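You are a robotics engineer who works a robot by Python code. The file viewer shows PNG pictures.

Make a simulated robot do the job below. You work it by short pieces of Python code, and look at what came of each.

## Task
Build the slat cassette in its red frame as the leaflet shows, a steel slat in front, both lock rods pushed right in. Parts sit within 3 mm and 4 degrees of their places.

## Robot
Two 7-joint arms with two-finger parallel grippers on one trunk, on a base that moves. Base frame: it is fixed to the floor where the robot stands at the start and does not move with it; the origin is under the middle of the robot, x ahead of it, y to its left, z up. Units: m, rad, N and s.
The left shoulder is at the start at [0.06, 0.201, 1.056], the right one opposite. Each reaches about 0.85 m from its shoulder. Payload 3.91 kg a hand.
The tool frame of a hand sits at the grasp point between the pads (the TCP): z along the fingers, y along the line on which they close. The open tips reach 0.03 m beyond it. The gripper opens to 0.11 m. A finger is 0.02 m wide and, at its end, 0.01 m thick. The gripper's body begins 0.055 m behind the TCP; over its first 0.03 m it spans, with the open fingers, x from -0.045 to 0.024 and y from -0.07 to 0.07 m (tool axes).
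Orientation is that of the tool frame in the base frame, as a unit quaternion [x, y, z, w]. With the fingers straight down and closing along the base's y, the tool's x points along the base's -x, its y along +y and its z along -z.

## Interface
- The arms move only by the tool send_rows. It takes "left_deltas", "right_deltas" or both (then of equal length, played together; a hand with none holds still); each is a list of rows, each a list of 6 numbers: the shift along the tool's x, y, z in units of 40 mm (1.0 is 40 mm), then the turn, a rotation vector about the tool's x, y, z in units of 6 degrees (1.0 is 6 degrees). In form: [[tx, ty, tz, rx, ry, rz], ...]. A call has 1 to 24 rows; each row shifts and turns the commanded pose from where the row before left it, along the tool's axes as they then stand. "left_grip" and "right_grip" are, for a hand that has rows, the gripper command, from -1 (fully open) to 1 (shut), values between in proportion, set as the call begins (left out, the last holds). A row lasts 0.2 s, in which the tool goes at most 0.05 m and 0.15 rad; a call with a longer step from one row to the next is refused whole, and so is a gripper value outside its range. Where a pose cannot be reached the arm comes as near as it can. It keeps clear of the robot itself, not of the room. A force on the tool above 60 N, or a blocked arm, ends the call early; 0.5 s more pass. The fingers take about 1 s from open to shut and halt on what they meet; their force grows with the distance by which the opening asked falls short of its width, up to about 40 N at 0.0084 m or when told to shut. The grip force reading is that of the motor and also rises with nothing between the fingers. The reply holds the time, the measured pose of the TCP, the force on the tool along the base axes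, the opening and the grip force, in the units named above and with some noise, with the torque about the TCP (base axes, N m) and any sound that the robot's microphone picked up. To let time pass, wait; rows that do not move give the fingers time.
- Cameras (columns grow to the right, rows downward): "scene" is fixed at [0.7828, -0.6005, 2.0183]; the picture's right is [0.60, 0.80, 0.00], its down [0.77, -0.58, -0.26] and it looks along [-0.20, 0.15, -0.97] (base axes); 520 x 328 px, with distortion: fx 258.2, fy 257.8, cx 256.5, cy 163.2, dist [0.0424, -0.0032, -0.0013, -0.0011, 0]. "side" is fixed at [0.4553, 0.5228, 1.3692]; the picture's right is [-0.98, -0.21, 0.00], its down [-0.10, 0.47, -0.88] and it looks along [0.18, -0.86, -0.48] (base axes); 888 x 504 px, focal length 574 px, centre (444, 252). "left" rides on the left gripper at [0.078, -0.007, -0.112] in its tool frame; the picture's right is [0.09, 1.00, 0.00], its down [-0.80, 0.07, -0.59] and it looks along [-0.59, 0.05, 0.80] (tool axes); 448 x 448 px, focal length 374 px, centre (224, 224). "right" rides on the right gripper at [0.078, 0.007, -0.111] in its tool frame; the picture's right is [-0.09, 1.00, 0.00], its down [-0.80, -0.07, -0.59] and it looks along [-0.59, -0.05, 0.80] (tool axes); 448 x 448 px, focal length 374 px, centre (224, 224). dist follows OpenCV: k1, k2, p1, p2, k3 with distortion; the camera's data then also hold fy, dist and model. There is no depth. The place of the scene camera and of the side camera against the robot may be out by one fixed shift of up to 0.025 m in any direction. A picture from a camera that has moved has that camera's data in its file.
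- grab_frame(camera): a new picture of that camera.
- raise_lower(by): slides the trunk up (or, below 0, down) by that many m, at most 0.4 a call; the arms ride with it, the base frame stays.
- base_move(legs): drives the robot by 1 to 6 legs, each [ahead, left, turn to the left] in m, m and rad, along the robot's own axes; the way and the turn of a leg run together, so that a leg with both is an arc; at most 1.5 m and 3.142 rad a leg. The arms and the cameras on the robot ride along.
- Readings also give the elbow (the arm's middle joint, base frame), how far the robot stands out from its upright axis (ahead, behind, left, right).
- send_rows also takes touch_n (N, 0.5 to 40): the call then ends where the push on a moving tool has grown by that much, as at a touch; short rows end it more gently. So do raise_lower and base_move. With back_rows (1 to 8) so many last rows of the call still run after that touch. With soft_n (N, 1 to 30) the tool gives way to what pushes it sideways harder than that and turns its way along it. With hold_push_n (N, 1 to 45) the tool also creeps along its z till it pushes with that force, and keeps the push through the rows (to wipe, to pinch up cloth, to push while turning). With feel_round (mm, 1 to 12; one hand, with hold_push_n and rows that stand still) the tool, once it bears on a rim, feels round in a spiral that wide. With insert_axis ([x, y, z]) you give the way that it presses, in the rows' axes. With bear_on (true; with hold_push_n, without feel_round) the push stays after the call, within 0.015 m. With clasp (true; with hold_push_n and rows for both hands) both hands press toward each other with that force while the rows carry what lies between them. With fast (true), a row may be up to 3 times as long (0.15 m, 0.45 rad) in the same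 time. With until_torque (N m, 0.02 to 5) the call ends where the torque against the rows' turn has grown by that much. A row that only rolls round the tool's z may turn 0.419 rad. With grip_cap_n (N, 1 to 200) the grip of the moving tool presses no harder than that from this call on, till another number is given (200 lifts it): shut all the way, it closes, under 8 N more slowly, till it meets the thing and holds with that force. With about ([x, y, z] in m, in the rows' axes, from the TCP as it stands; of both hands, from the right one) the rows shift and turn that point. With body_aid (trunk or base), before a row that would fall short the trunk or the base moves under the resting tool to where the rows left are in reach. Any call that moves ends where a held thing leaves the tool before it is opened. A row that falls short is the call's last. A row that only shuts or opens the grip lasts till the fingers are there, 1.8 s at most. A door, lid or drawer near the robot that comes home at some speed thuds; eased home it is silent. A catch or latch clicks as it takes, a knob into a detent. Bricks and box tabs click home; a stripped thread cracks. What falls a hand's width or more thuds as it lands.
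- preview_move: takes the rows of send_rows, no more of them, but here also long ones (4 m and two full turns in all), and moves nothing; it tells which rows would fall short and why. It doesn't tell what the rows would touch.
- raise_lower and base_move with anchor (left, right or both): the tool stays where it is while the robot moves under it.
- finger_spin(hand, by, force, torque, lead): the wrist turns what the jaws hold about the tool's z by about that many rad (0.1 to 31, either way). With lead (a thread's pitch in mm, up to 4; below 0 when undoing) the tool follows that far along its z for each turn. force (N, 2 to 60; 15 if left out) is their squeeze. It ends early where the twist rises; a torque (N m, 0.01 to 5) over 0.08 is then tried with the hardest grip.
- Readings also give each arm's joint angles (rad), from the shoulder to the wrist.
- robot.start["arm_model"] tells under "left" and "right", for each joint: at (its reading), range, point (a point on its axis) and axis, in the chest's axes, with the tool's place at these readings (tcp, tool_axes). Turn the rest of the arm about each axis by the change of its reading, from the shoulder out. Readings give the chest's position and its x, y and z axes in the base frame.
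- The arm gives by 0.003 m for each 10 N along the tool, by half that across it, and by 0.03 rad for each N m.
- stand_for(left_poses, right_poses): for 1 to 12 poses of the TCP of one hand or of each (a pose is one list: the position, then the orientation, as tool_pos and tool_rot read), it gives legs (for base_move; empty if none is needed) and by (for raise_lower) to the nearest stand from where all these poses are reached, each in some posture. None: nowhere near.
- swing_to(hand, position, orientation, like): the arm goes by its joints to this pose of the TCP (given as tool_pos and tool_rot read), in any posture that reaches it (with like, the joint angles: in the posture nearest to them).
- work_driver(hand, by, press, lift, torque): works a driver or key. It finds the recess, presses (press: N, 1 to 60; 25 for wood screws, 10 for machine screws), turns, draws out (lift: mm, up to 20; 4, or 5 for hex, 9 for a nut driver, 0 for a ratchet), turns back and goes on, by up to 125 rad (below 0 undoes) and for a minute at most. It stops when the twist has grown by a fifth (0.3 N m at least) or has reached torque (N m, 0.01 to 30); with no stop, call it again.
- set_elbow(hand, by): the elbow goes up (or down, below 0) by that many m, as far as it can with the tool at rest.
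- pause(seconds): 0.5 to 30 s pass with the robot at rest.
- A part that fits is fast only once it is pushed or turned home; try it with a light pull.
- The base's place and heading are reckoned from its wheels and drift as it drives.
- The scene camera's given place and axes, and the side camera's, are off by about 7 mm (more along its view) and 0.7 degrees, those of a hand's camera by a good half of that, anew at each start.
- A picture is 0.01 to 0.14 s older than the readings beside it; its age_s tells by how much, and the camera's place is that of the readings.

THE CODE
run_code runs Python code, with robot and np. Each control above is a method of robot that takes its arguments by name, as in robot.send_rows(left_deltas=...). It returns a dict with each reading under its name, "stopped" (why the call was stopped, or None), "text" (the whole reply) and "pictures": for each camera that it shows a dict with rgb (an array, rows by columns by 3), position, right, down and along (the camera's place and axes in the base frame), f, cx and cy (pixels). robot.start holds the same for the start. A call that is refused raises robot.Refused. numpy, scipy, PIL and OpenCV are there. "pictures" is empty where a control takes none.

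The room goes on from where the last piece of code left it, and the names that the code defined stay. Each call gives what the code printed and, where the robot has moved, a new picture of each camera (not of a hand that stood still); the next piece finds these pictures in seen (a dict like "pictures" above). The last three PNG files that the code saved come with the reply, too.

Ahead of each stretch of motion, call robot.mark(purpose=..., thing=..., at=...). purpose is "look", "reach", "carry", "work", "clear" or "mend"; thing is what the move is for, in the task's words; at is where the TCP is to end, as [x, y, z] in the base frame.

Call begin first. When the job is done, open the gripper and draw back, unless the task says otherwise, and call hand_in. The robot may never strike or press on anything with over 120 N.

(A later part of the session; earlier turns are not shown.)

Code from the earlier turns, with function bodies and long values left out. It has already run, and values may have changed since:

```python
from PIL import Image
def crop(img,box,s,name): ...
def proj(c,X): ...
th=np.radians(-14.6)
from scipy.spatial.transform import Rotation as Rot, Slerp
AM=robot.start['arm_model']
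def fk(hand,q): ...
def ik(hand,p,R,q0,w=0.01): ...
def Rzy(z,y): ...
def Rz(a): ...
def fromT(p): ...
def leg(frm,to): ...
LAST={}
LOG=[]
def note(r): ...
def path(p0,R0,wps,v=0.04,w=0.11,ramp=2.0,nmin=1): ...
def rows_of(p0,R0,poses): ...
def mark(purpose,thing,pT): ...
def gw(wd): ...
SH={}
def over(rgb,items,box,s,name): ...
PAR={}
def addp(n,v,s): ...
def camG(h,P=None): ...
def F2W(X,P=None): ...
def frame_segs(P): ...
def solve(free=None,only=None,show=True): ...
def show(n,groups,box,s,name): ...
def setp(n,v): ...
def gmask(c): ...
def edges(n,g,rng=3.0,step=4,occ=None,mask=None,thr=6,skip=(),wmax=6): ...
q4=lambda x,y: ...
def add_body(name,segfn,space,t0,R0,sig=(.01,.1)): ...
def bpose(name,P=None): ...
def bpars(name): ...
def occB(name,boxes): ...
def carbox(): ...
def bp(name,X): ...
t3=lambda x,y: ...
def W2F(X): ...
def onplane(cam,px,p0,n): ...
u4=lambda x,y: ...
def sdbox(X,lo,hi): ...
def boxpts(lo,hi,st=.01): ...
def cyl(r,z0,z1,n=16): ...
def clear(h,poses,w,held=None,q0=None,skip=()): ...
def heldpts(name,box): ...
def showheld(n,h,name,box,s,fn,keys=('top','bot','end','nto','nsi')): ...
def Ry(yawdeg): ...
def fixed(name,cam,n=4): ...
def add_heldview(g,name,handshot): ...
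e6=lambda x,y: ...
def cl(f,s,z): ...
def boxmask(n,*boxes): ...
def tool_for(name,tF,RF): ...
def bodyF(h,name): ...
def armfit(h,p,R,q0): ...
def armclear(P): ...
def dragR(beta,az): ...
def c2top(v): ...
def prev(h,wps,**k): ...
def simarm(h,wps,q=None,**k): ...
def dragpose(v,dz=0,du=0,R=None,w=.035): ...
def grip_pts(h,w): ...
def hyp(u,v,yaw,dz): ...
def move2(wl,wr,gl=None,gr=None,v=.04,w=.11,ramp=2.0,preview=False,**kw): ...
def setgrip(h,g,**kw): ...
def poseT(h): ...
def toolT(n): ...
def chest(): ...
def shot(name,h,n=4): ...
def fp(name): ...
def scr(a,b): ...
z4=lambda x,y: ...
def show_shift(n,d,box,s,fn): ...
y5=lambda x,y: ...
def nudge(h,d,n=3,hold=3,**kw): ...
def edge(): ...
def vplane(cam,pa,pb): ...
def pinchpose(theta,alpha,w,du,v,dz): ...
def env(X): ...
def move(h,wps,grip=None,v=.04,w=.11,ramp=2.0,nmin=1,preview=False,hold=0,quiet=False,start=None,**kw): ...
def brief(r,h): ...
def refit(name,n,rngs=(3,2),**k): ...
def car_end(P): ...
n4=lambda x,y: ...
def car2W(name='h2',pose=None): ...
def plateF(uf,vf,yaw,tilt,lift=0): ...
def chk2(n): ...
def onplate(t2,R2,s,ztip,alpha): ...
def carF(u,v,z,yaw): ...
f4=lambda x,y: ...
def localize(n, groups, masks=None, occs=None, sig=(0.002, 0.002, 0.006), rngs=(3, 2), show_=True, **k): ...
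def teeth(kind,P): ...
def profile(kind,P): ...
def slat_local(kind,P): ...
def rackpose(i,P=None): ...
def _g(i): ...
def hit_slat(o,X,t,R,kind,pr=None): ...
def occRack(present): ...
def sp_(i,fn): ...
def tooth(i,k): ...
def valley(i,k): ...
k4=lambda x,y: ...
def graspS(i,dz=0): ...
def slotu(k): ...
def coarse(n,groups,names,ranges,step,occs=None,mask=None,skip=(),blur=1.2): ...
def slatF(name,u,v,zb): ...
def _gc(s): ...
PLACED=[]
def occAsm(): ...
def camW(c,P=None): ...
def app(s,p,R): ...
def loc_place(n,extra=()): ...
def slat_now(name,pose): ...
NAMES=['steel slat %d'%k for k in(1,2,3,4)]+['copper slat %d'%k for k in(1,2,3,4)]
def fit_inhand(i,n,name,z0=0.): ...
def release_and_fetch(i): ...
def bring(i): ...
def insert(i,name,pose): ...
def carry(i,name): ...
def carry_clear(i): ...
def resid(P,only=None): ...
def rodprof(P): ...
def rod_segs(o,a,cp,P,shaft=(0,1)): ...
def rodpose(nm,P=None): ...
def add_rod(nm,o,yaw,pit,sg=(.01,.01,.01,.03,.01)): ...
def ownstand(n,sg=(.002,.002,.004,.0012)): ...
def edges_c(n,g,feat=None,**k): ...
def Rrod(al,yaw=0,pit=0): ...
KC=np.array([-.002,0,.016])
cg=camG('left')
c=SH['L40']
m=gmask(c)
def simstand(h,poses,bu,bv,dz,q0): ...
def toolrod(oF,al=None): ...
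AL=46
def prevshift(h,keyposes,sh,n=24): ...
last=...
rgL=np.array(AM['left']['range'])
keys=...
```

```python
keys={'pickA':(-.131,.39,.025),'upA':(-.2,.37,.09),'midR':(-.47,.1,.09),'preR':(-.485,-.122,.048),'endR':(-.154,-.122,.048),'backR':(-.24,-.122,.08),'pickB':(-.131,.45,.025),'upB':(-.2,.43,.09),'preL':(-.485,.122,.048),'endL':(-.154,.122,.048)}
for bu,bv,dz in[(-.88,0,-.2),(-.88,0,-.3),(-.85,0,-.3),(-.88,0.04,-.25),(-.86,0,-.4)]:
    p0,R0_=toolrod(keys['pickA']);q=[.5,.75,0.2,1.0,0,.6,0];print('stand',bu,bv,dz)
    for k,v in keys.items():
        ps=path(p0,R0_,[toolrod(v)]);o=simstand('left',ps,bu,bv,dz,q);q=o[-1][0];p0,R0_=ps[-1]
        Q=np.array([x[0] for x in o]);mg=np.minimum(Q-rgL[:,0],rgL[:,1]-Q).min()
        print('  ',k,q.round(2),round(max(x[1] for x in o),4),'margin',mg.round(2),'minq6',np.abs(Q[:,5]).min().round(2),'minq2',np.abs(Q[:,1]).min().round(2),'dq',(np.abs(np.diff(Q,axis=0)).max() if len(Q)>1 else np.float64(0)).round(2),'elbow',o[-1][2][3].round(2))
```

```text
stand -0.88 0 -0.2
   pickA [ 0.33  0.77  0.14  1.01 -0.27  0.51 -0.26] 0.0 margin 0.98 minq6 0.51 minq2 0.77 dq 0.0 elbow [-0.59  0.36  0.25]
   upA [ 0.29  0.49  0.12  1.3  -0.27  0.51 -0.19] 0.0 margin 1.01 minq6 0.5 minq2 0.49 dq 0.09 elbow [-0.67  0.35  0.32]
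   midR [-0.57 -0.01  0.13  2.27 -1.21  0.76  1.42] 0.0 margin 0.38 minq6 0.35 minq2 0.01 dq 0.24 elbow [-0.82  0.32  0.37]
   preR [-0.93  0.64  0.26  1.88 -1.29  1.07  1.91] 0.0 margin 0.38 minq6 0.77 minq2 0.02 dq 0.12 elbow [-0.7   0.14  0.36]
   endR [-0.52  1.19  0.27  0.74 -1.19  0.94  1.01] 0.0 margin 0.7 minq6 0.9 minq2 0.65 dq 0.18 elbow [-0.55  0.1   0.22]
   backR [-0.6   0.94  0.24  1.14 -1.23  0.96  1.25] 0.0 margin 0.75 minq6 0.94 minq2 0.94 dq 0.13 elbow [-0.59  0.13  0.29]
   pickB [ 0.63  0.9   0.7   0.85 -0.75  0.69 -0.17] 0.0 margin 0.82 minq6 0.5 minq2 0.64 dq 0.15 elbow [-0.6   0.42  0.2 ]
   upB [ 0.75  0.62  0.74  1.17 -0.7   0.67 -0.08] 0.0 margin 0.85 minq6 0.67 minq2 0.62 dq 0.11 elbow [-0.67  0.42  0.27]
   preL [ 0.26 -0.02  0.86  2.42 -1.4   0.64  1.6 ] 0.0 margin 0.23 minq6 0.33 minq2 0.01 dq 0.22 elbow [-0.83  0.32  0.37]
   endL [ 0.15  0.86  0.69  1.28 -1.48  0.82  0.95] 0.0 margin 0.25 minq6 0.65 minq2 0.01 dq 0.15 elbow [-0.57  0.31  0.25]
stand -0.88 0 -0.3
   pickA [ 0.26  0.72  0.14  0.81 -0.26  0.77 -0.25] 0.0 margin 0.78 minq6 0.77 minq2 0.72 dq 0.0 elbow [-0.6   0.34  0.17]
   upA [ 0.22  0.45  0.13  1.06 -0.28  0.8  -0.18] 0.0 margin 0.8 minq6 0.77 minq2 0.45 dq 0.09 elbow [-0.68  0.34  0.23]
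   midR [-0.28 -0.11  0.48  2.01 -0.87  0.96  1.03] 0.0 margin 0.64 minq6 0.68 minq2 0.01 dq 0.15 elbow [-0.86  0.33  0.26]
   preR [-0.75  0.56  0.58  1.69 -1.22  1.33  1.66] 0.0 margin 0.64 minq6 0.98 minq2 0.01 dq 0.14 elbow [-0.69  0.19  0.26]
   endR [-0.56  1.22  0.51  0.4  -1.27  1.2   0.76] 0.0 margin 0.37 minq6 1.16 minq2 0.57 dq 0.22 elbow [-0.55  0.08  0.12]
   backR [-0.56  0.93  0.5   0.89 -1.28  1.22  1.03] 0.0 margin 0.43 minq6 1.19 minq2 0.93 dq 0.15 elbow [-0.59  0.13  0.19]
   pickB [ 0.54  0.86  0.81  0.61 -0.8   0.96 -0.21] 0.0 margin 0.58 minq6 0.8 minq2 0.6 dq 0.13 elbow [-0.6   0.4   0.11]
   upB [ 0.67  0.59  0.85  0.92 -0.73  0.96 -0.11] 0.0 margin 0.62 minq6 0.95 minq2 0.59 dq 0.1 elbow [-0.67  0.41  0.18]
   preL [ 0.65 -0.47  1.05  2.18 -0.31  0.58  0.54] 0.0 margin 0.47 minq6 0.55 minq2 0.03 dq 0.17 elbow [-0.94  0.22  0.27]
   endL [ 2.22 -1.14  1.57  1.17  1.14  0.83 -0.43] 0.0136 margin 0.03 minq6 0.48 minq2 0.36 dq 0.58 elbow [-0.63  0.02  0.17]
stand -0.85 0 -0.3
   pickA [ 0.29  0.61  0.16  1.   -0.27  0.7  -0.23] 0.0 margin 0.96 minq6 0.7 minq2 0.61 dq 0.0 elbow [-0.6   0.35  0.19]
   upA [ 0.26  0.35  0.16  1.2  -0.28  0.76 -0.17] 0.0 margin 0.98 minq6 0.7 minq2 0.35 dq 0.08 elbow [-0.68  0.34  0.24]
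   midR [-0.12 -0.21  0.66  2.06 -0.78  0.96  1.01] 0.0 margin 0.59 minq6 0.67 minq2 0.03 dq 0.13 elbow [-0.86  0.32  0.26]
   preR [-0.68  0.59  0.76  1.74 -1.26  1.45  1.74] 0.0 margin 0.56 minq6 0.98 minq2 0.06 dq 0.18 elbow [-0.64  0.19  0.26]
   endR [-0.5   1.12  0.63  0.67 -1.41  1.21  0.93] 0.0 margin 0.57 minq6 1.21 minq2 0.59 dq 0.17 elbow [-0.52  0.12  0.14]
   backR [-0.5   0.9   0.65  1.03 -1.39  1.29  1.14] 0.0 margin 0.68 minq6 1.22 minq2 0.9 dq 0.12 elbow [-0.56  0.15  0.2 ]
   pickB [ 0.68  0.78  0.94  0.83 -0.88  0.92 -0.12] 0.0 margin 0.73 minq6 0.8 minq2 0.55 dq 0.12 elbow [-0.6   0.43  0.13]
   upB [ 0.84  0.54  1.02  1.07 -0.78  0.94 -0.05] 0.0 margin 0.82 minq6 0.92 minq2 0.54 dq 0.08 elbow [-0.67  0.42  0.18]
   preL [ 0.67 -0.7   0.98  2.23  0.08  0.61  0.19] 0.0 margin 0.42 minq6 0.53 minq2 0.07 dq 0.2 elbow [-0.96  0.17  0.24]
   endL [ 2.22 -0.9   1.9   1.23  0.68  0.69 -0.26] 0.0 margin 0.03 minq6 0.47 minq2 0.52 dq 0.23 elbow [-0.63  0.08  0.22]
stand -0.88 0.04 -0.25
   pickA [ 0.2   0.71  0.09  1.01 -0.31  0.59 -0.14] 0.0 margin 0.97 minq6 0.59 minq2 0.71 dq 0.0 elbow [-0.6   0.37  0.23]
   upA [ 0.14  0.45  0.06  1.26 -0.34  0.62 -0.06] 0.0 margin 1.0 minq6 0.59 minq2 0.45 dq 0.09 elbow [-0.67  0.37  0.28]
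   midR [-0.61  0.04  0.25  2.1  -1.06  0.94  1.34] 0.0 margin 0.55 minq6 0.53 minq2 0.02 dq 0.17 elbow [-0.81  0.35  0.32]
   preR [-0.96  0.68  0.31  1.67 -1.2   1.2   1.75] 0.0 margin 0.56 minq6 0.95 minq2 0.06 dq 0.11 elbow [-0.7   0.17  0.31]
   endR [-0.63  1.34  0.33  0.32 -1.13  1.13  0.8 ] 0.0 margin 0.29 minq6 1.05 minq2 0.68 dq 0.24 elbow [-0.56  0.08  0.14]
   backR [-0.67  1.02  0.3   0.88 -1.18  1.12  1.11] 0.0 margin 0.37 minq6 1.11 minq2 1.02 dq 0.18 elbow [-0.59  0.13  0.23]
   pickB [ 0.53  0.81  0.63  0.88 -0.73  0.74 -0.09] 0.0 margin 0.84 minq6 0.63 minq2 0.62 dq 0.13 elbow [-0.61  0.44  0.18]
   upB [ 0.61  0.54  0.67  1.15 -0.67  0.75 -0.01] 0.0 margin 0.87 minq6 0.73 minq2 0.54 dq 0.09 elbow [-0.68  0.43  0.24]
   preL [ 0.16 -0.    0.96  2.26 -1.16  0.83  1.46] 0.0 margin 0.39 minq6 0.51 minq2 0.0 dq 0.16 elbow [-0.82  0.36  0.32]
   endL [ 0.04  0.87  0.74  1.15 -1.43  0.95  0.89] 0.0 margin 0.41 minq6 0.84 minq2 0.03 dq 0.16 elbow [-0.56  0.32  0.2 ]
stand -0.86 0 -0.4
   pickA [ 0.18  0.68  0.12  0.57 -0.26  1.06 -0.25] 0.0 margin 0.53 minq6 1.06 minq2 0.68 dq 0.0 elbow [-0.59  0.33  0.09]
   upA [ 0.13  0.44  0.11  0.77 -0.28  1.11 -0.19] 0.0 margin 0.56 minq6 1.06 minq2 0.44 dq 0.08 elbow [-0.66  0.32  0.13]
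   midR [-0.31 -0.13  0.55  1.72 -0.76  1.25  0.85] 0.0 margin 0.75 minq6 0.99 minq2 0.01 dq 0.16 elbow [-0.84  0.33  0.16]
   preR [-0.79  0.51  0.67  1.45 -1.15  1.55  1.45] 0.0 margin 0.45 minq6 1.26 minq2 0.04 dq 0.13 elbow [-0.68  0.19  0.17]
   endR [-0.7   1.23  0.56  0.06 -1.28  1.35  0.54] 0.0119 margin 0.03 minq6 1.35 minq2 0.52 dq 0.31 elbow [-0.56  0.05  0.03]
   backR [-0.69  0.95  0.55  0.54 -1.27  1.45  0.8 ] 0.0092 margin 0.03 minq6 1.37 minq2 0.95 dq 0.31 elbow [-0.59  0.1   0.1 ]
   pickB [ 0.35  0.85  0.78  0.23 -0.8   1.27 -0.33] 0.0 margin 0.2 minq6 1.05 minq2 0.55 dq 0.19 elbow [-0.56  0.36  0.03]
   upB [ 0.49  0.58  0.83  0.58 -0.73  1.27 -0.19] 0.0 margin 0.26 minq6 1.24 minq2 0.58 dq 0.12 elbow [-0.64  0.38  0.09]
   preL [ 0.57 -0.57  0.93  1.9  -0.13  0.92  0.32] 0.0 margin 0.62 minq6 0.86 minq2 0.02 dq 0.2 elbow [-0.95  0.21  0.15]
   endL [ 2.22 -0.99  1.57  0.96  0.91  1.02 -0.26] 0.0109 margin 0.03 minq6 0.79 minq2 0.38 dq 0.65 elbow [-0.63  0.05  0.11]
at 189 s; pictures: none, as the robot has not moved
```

```python
def camat(h,p,R):
    g=camG(h);return dict(g,position=p+R@g['position'],right=R@g['right'],down=R@g['down'],along=R@g['along'])
BU,BV=-.90,-.01
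dB=np.array([BU+.445,BV,0])
pts=F2W([[-.154,-.122,.048],[-.154,.122,.048],[-.3,-.122,.048],[-.3,.122,.048],[0,-.122,.048],[0,.122,.048]])
for pp,yaw,tilt in[((-.30,-.36,.18),-30,32),((-.30,-.36,.18),-40,32),((-.27,-.36,.2),-30,30),((-.28,-.35,.18),0,30),((-.28,-.35,.18),-30,36)]:
    R=Rz(np.radians(yaw))@Rot.from_rotvec([np.radians(tilt),0,0]).as_matrix()@Ry(90);c=camat('right',np.array(pp),R)
    q,e,Pj=armfit('right',np.array(pp)-dB,R,np.array(LAST['right_joint angles']))
    print(pp,yaw,tilt,c['position'].round(2),proj(c,pts).round(0).tolist(),q.round(2),round(e,4))
# floor behind the robot in the scene picture
foot=[np.array([(u+a,BV+b,-.857) for a,b in[(-.3,-.3),(.3,-.3),(.3,.3),(-.3,.3),(-.3,-.3)]]) for u in(-.445,BU)]
over(SH['S40']['rgb'],[(camW('S40'),foot,'cyan')],(100,0,420,200),4,'a.png')
```

```text
(-0.3, -0.36, 0.18) -30 32 [-0.37 -0.46  0.23] [[221.0, 199.0], [301.0, 246.0], [341.0, 159.0], [391.0, 226.0], [130.0, 230.0], [226.0, 264.0]] [ 0.47  0.73  0.17  1.1   0.13  1.12 -1.48] 0.0
(-0.3, -0.36, 0.18) -40 32 [-0.39 -0.45  0.23] [[262.0, 195.0], [354.0, 238.0], [383.0, 143.0], [453.0, 210.0], [178.0, 231.0], [278.0, 259.0]] [ 0.44  0.67  0.12  1.2   0.16  0.98 -1.35] 0.0
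(-0.27, -0.36, 0.2) -30 30 [-0.34 -0.46  0.26] [[241.0, 186.0], [317.0, 242.0], [367.0, 140.0], [410.0, 218.0], [147.0, 220.0], [239.0, 261.0]] [ 0.41  0.8   0.17  0.9   0.06  1.24 -1.4 ] 0.0
(-0.28, -0.35, 0.18) 0 30 [-0.29 -0.47  0.24] [[108.0, 195.0], [159.0, 263.0], [243.0, 185.0], [246.0, 257.0], [-29.0, 206.0], [69.0, 269.0]] [ 0.4   1.    0.26  0.6  -0.05  1.6  -1.82] 0.0
(-0.28, -0.35, 0.18) -30 36 [-0.35 -0.46  0.23] [[228.0, 173.0], [308.0, 222.0], [358.0, 130.0], [402.0, 200.0], [133.0, 205.0], [230.0, 239.0]] [ 0.49  0.78  0.23  1.03  0.14  1.13 -1.48] 0.0
at 189 s; pictures: a.png
```

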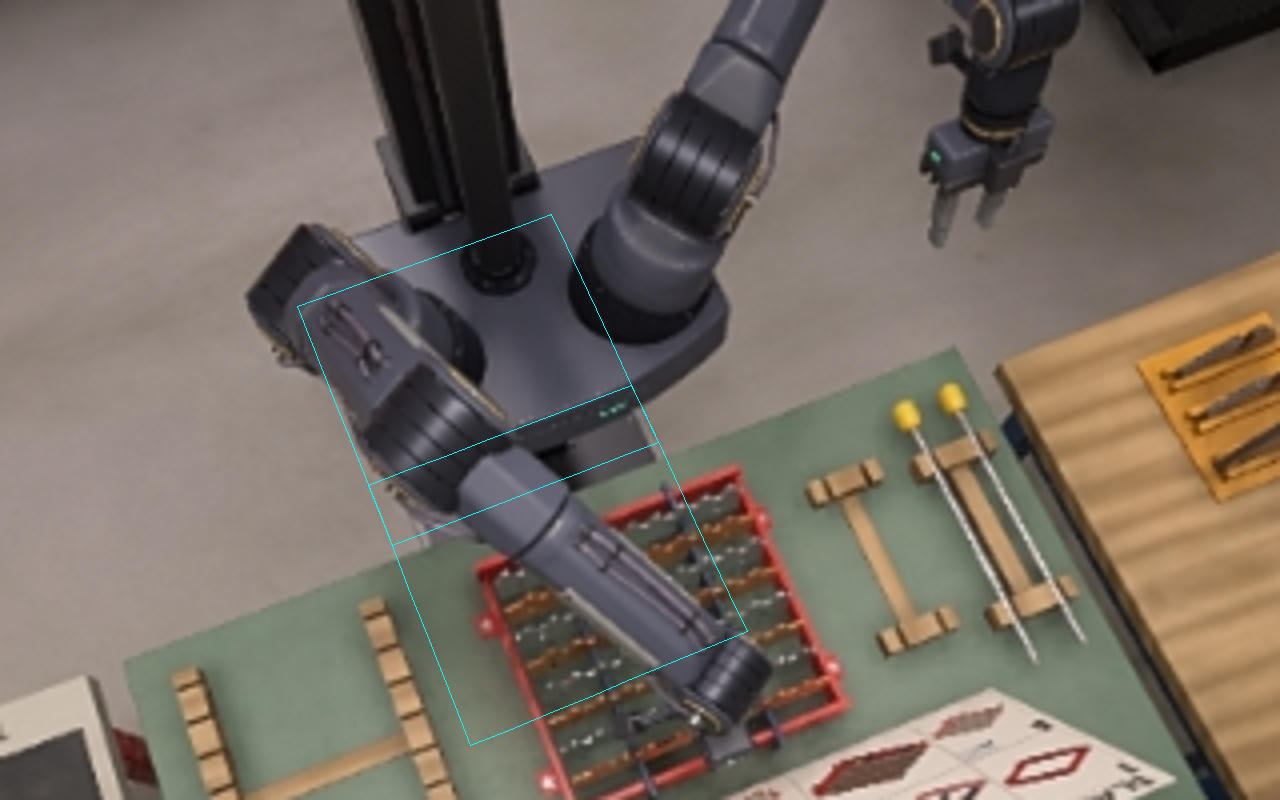

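```python
Rpark=Rz(np.radians(-30))@Rot.from_rotvec([np.radians(42),0,0]).as_matrix()@Ry(90);ppark=np.array([-.29,-.35,.19])
c=camat('right',ppark,Rpark);print(c['position'],proj(c,pts).round(0).tolist())
p,R=poseT('right');wpR=[(p+[0,-.003,.05],R),(p+[.0,-.07,.095],Rot.from_rotvec([.1,0,0]).as_matrix()@R),(ppark-dB,Rpark)]
prev('right',wpR)
ps=path(p,R,wpR);G=grip_pts('right',.018)
print(clear('right',ps,.018))
print([round(min(sdbox(W2F(X@B.T+a),(-.121,-.15,0),(.121,.15,.095)).min() for X in G.values()),3) for a,B in ps])
ims=[]
for n in('S0','S7','S21'):
    over(SH[n]['rgb'],[(camW(n),foot[1:],'cyan')],(130,0,330,170),2.3,'t.png');ims.append(np.array(Image.open('t.png')))
Image.fromarray(np.hstack(ims)).save('a.png')
```

```text
[-0.3665 -0.4585  0.2214] [[218.0, 140.0], [299.0, 186.0], [347.0, 96.0], [392.0, 165.0], [124.0, 172.0], [223.0, 204.0]]
13 every row is in reach
[(('fing', 'frame'), np.float64(0.0111), 0), (('fing', 'table'), np.float64(0.0674), 0), (('fing', 'board'), np.float64(0.0785), 0), (('fing', 'gusR'), np.float64(0.0796), 0), (('body', 'board'), np.float64(0.0797), 0), (('body', 'gusR'), np.float64(0.0809), 0), (('fing', 'base'), np.float64(0.0826), 0)]
[np.float64(-0.02), np.float64(0.002), np.float64(0.035), np.float64(0.053), np.float64(0.059), np.float64(0.061), np.float64(0.064), np.float64(0.074), np.float64(0.091), np.float64(0.115), np.float64(0.145), np.float64(0.169), np.float64(0.178)]
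at 189 s; pictures: scene, side, t.png, a.png
```

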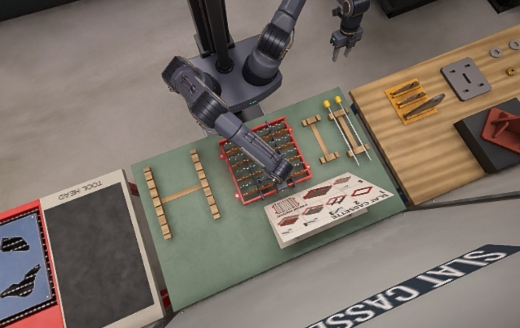

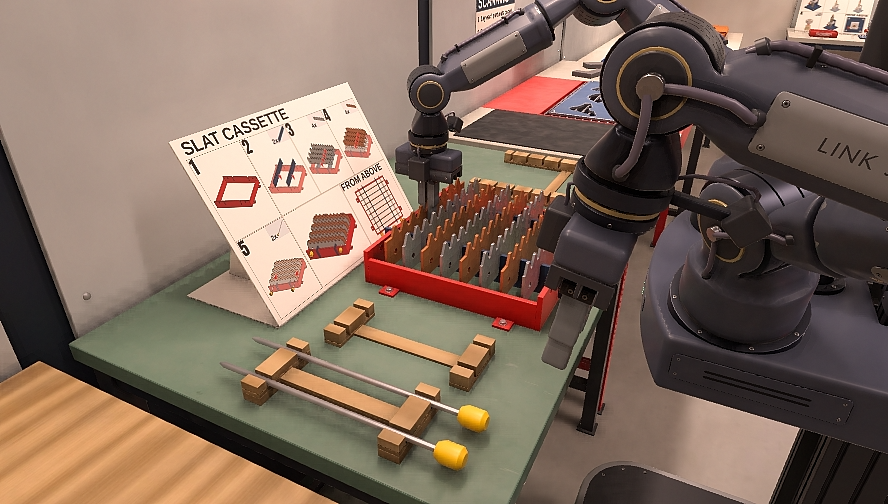

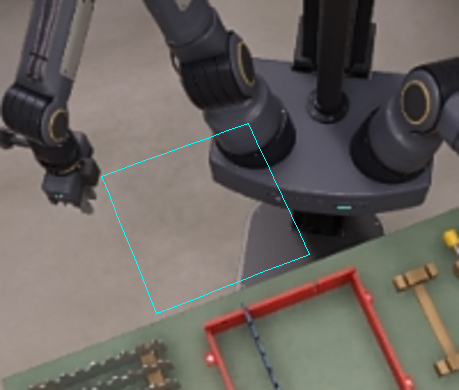

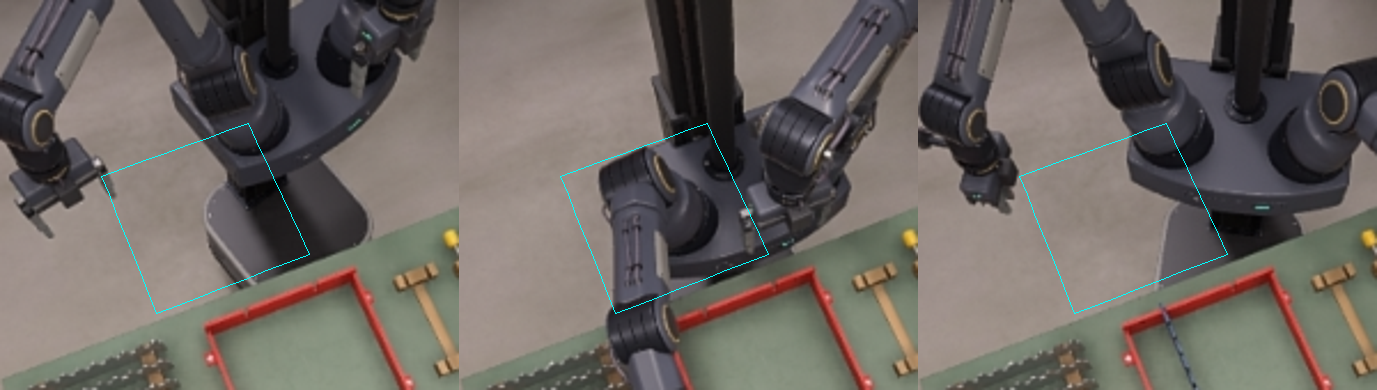

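```python
mark('clear',NAMES[7],ppark-dB);setgrip('right',gw(.018));PLACED.append((1,7))
p,R=poseT('right');wpR=[(p+[0,-.003,.05],R),(p+[.0,-.07,.095],Rot.from_rotvec([.1,0,0]).as_matrix()@R),(ppark-dB,Rpark)]
r=move('right',wpR,v=.042,ramp=3);assert not r['stopped']
fixed('D41','side');fixed('S41','scene');crop(SH['D41']['rgb'],(360,150,600,330),5,'b.png')
b0=LAST['robot x, y, heading'];b1=[*fromT([BU-.004,BV,0])[:2],th+PAR['fa']*.5];lg=leg(b0,b1);print(b0,b1,lg)
```

```text
t=189.6 p=[ 0.127  -0.0017  0.0806] F=[-0.4  0.7 -0.5] M=[-0.01 -0.03 -0.02] w=0.018 gf=0.0 
t=192.7 p=[ 0.1644 -0.3419  0.1915] F=[ 0.2  0.1 -0.1] M=[-0.02 -0.01  0.01] w=0.018 gf=0.1 
[0.131, -0.2669, -0.26] [np.float64(-0.31332978369813325), np.float64(-0.16180639185304496), np.float64(-0.261722173664952)] [-0.4564023524253108, -0.013060144750673873, -0.0017221736649519759]
at 193 s; pictures: scene, right, side, b.png
```

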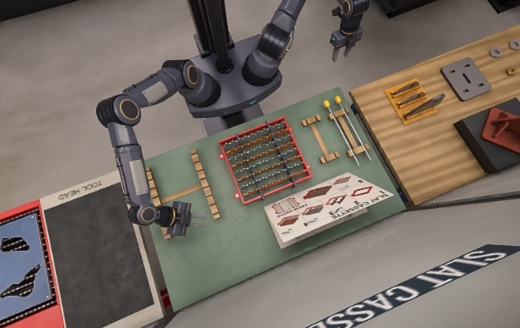

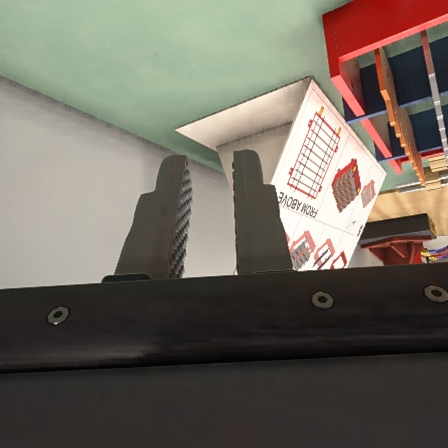

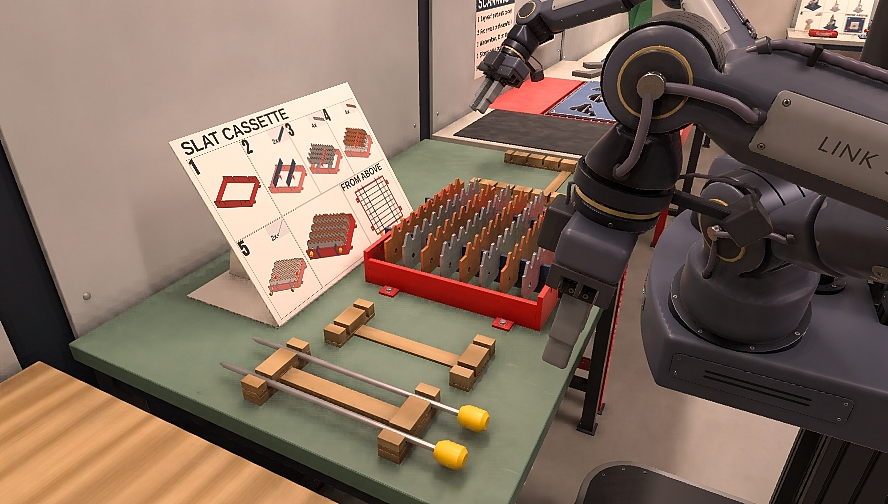

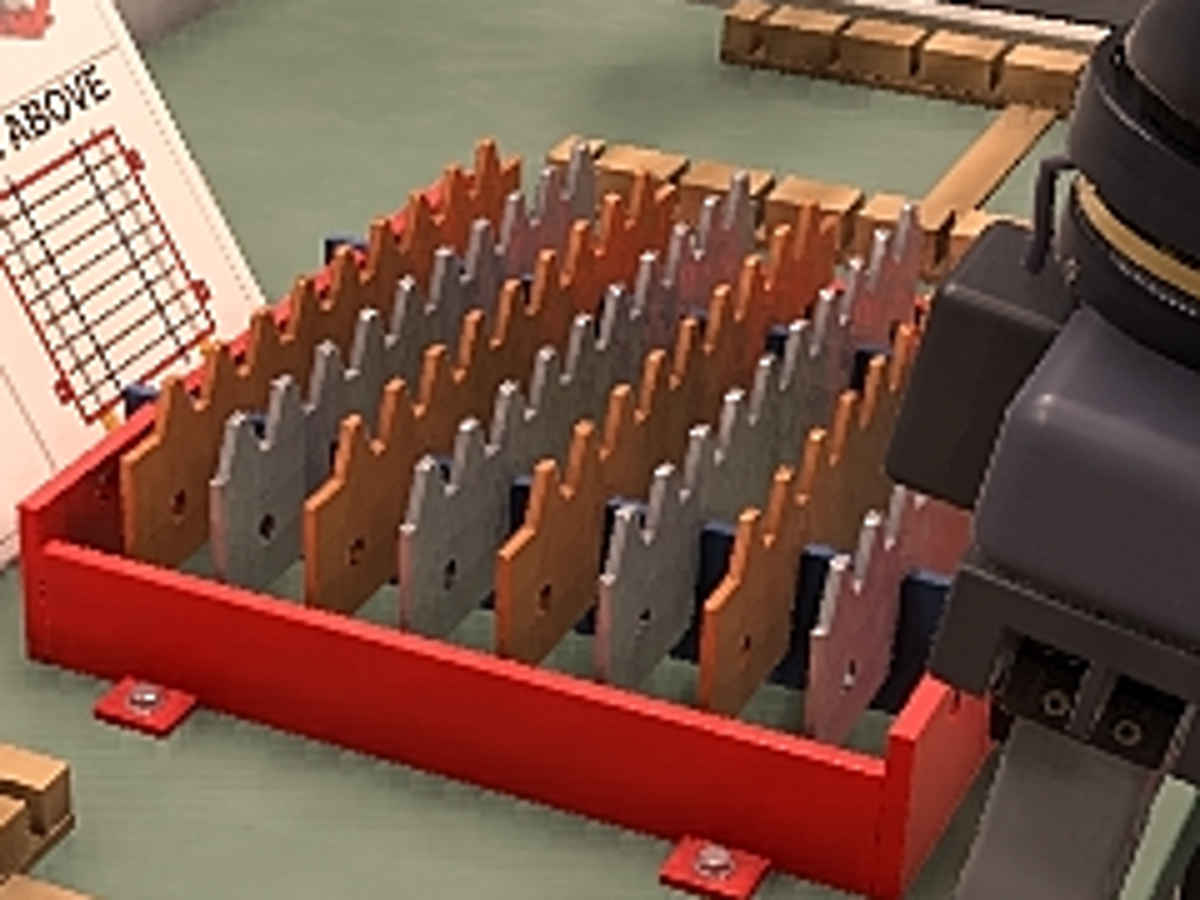

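```python
mark('reach','lock rod',poseT('left')[0]+dB)
r=robot.base_move(legs=[[-0.456,-0.012,0.]]);note(r);brief(r,'left');print(r['robot x, y, heading'])
for a,s in zip('uva',(.008,.008,.015)): addp('s4'+a,PAR['s3'+a],s)
CUR='s4'
shot('R42','right',6);shot('L42','left');fixed('D42','side',8);fixed('S42','scene')
show('R42',['frame','carL','carR'],(0,0,448,280),3,'a.png')
```

```text
t=195.6 p=[-0.7035  0.4371  0.2288] F=[ 0.1 -0.4 -0.1] M=[-0.02  0.   -0.04] w=0.0448 gf=0.1 
[-0.3171, -0.1622, -0.262]
at 196 s; pictures: scene, right, left, side, a.png
```

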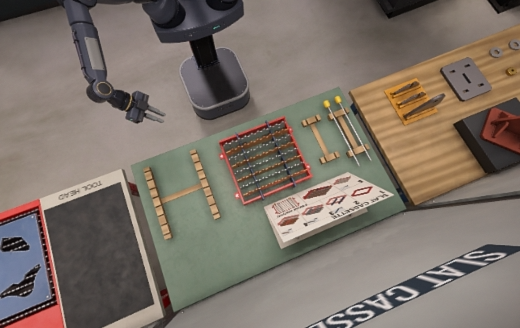

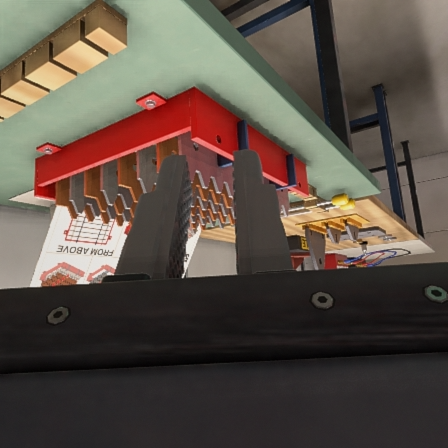

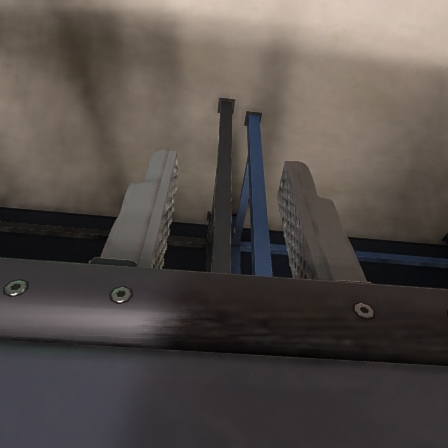

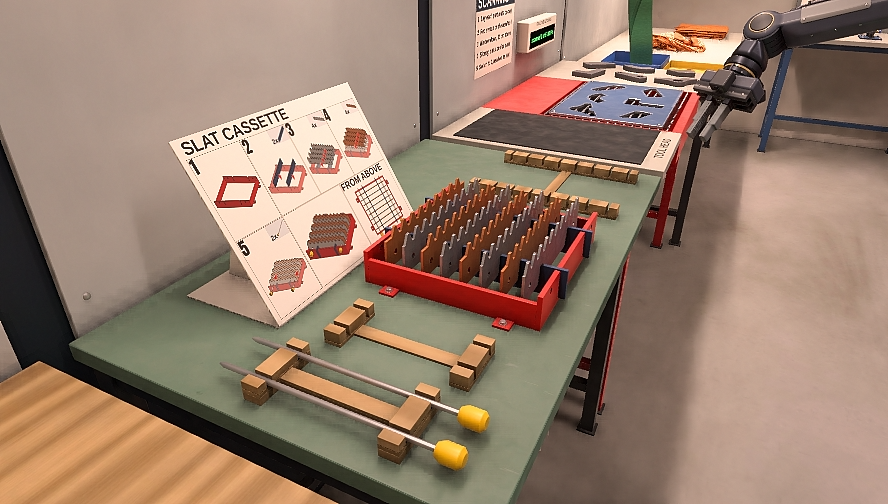

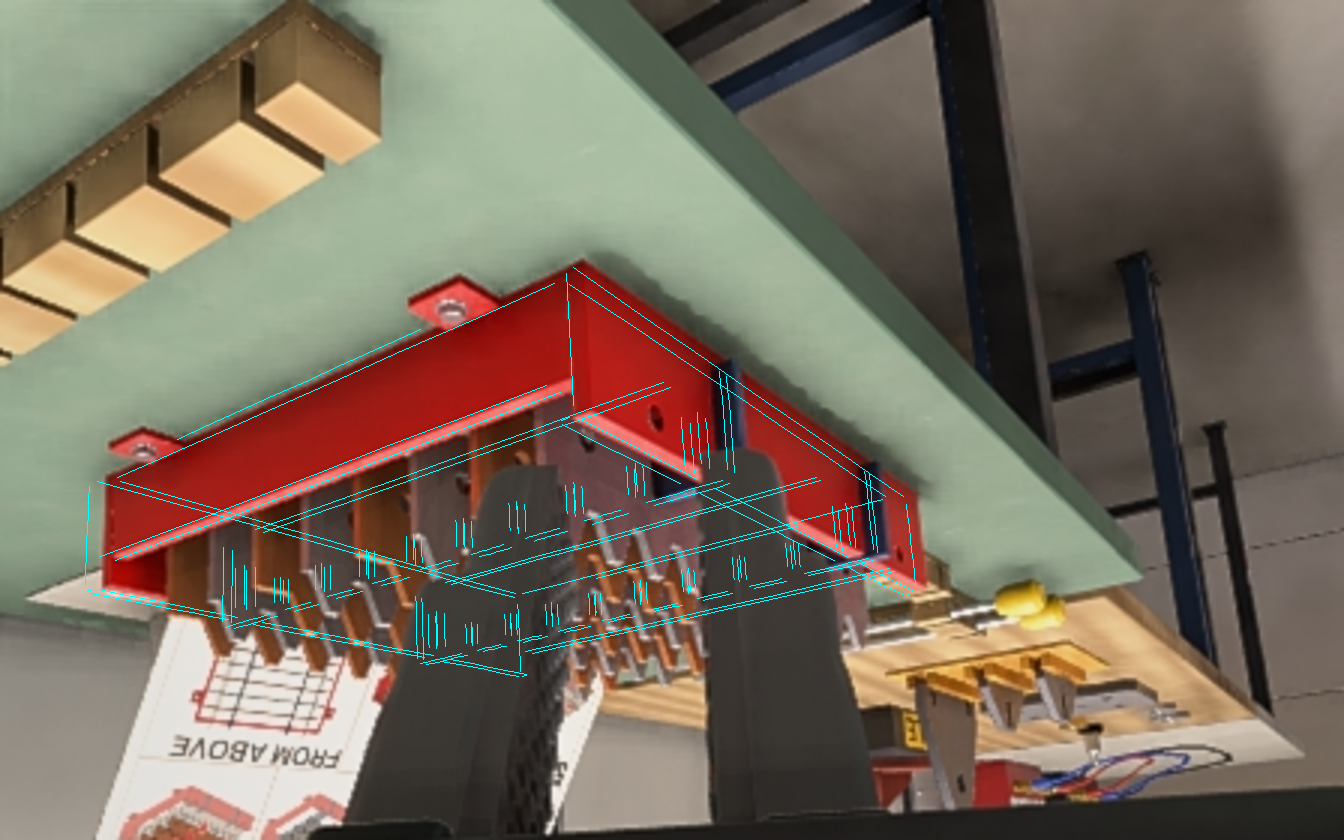

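```python
_camW0=camW
def camW(c,P=None):
    P=P or PAR
    if isinstance(c,str): c=SH[c]
    d=_camW0(c,P);s=c.get('rot')
    if s:
        R=np.c_[d['right'],d['down'],d['along']]@Rot.from_rotvec([P[s+k] for k in'012']).as_matrix();d=dict(d,right=R[:,0],down=R[:,1],along=R[:,2])
    return d
def ownrot(n,sg=.004):
    s='w'+n
    if SH[n].get('rot')!=s:
        for k in'012': addp(s+k,0,sg)
        SH[n]['rot']=s
    return [s+k for k in'012']
oc=occAsm()
print(coarse('R42',['frame'],['s4u','s4v','s4a'],[.012,.012,.012],.002,{'frame':oc},skip=('slot',)))
for rg in(4,3,2):
    edges('R42','frame',rng=rg,occ=oc,thr=5,skip=('slot',));solve(['s4u','s4v','s4a'],['R42'],show=rg==2)
f42=ownstand('R42',(.002,.002,.002,.002))+ownrot('R42')
for rg in(2,1.5):
    edges('R42','frame',rng=rg,occ=oc,thr=5,skip=('slot',));solve(f42,['R42'],show=rg<2)
d42=ownstand('D42',(.003,.003,.001,.003))+ownrot('D42',.003)
for rg in(2.5,1.5):
    edges('D42','frame',rng=rg,occ=oc,thr=5,skip=('slot',));solve(d42,['D42'],show=rg<2)
def circ(u,v,z,r,n=24): return F2W([(u,v+r*np.cos(a),z+r*np.sin(a)) for a in np.linspace(0,2*np.pi,n)])
HC=[circ(-.154,s*.122,.0482,.005) for s in(-1,1)]+[circ(slotu(0)-.002,s*.122,.0482,.005) for s in(-1,1)]
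over(SH['R42']['rgb'],[(camW('R42'),list(frame_segs(PAR).values()),'cyan'),(camW('R42'),HC,'yellow')],(170,75,330,210),7,'a.png')
over(SH['D42']['rgb'],[(camW('D42'),list(frame_segs(PAR).values()),'cyan'),(camW('D42'),HC,'yellow')],(490,195,620,340),7,'b.png')
```

```text
[ 0.008 -0.004 -0.008]
rms 0.508 195 s4u=8.2±0.2 s4v=-2.0±0.2 s4a=-7.2±1.0
rms 0.382 196 qR42u=6.6±0.8 qR42v=-4.3±0.9 qR42a=-7.0±1.6 qR42z=1.1±0.7 wR420=-0.7±1.3 wR421=0.6±1.7 wR422=-0.7±1.1
rms 0.28 227 qD42u=-0.5±1.1 qD42v=-0.5±0.8 qD42a=0.1±0.9 qD42z=-0.7±1.3 wD420=0.4±1.3 wD421=-0.7±1.2 wD422=0.8±1.0
at 196 s; pictures: a.png, b.png
```

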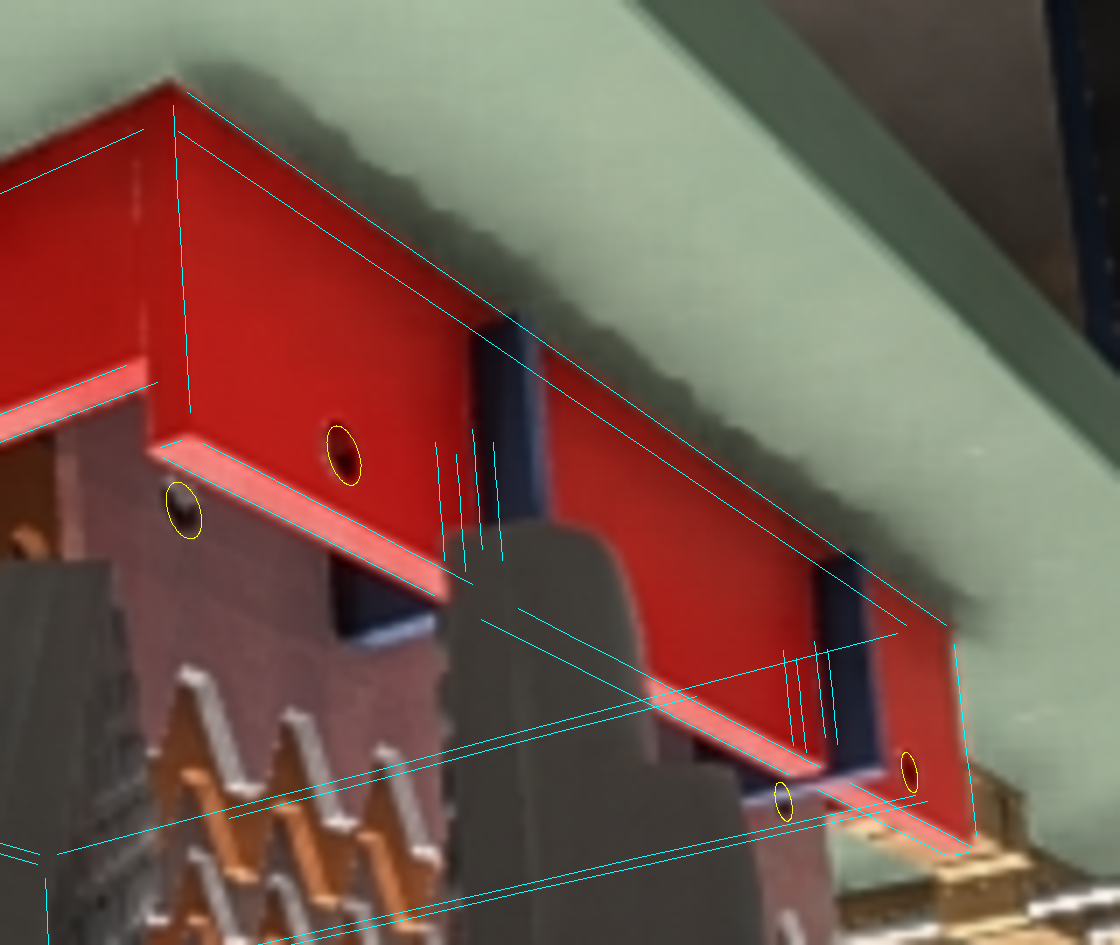

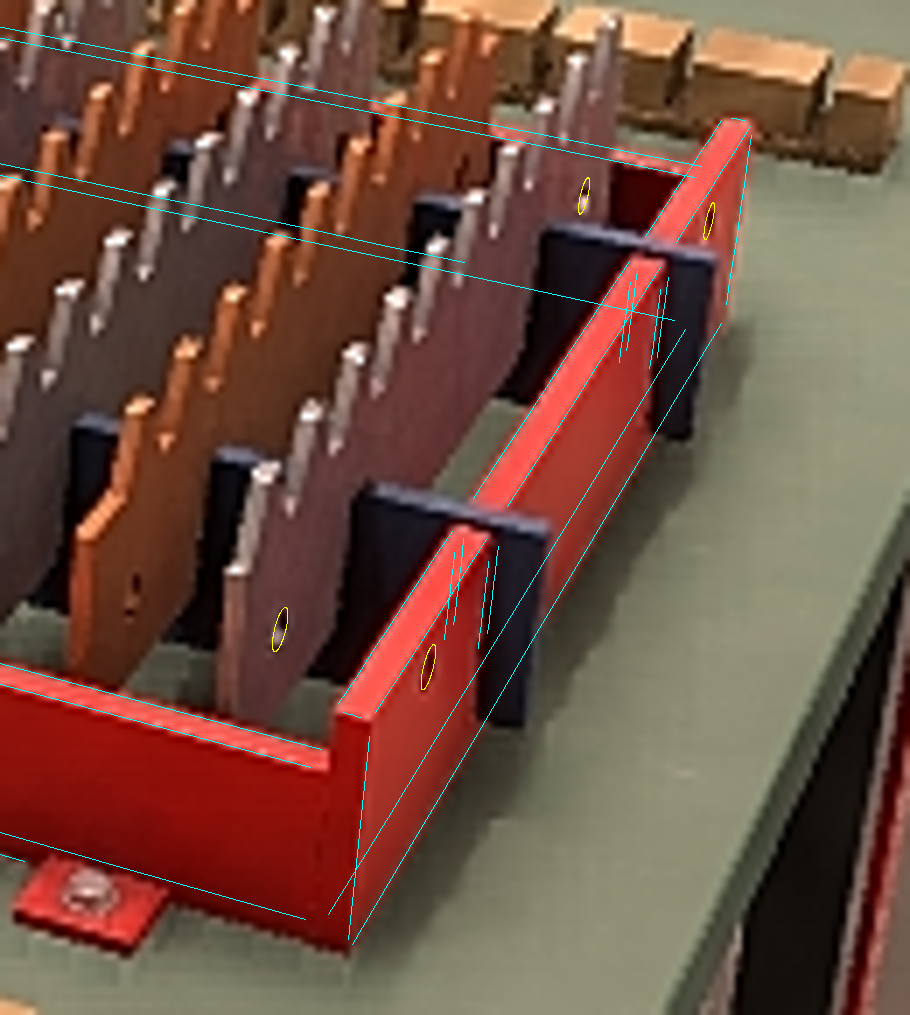

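```python
def preg(oF,d=.045):
    p,R=toolrod(oF);return p-R[:,2]*d+[0,0,.005],R
oA=W2F(rodpose('rodA')[0]);oB=W2F(rodpose('rodB')[0])
def prevk(h,kp,n=24):
    p0,R0_=poseT(h);ps=[];p,R=p0,R0_;per=n//len(kp)
    for a,B in kp:
        ps+=path(p,R,[(a,B)],v=9,w=9,ramp=0,nmin=per)[-per:];p,R=ps[-1]
    return robot.preview_move(**{h+'_deltas':rows_of(p0,R0_,ps)})
r1=prevk('left',[preg(oA),toolrod(oA),toolrod((-.17,.385,.08)),toolrod((-.5,.0,.125)),toolrod((-.49,-.122,.048)),toolrod((-.154,-.122,.048))]);print(r1['text']);print([k for k in r1])
r1=prevk('left',[preg(oB),toolrod(oB),toolrod((-.17,.44,.08)),toolrod((-.45,.22,.08)),toolrod((-.49,.122,.048)),toolrod((-.154,.122,.048))]);print(r1['text'])
print(chest()[0],LAST['stands out'])
for q0 in([.43,1.1,.15,.95,-.23,.25,-.39],[.7,1.1,.7,.95,-1.,.4,0.],[.1,1.1,-.5,.95,.9,.4,-1.2]):
    print(armfit('left',*preg(oA),np.array(q0))[:2])
```

```text
every row is in reach
['stopped', 'text', 'every row is in reach', 'pictures']
every row is in reach
[-0.8992 -0.0085  0.2525] [0.653, 0.287, 0.531, 0.522]
(array([ 0.4709,  0.9844,  0.1604,  1.1341, -0.2261,  0.1749, -0.3911]), np.float64(2.1514419305251127e-06))
(array([ 0.643 ,  1.0354,  0.51  ,  1.1341, -1.063 ,  0.2801,  0.21  ]), np.float64(9.596870875854164e-06))
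(array([ 0.2313,  0.9994, -0.3082,  1.134 ,  1.0242,  0.2699, -1.3342]), np.float64(9.463473573496264e-06))
at 196 s; pictures: scene, side
```

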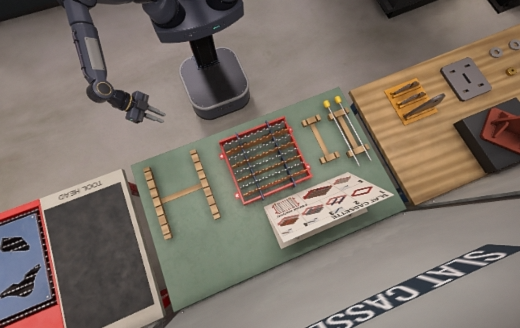

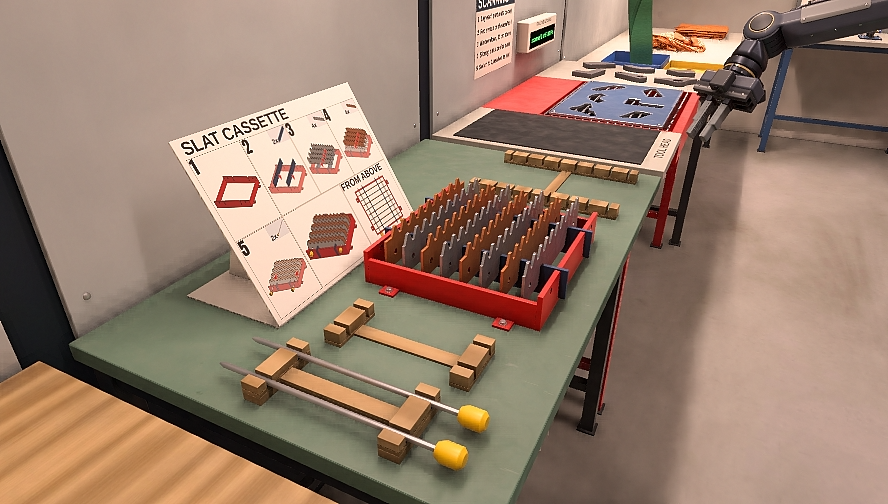

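```python
pg=preg(oA);p,R=poseT('left')
wp=[(pg[0]+[-.10,.005,.07],Rrod(40)),pg]
mark('reach','lock rod',toolrod(oA)[0])
r=move('left',wp,grip=gw(.042),v=.042,ramp=3);assert not r['stopped']
print(LAST['left_joint angles'],chest()[0],poseT('left')[0]-pg[0])
shot('L43','left');fixed('D43','side')
show('L43',['rodA','rodB'],(0,0,448,300),3,'a.png')
```

```text
t=200.0 p=[-0.1839  0.389   0.0655] F=[0.4 0.1 0. ] M=[-0.02 -0.04 -0.02] w=0.0418 gf=0.1 
[-2.227, -1.337, -1.862, 1.152, -1.824, 0.703, 0.333] [-0.8975 -0.0081  0.254 ] [-0.0027 -0.001   0.0014]
at 200 s; pictures: scene, left, side, a.png
```

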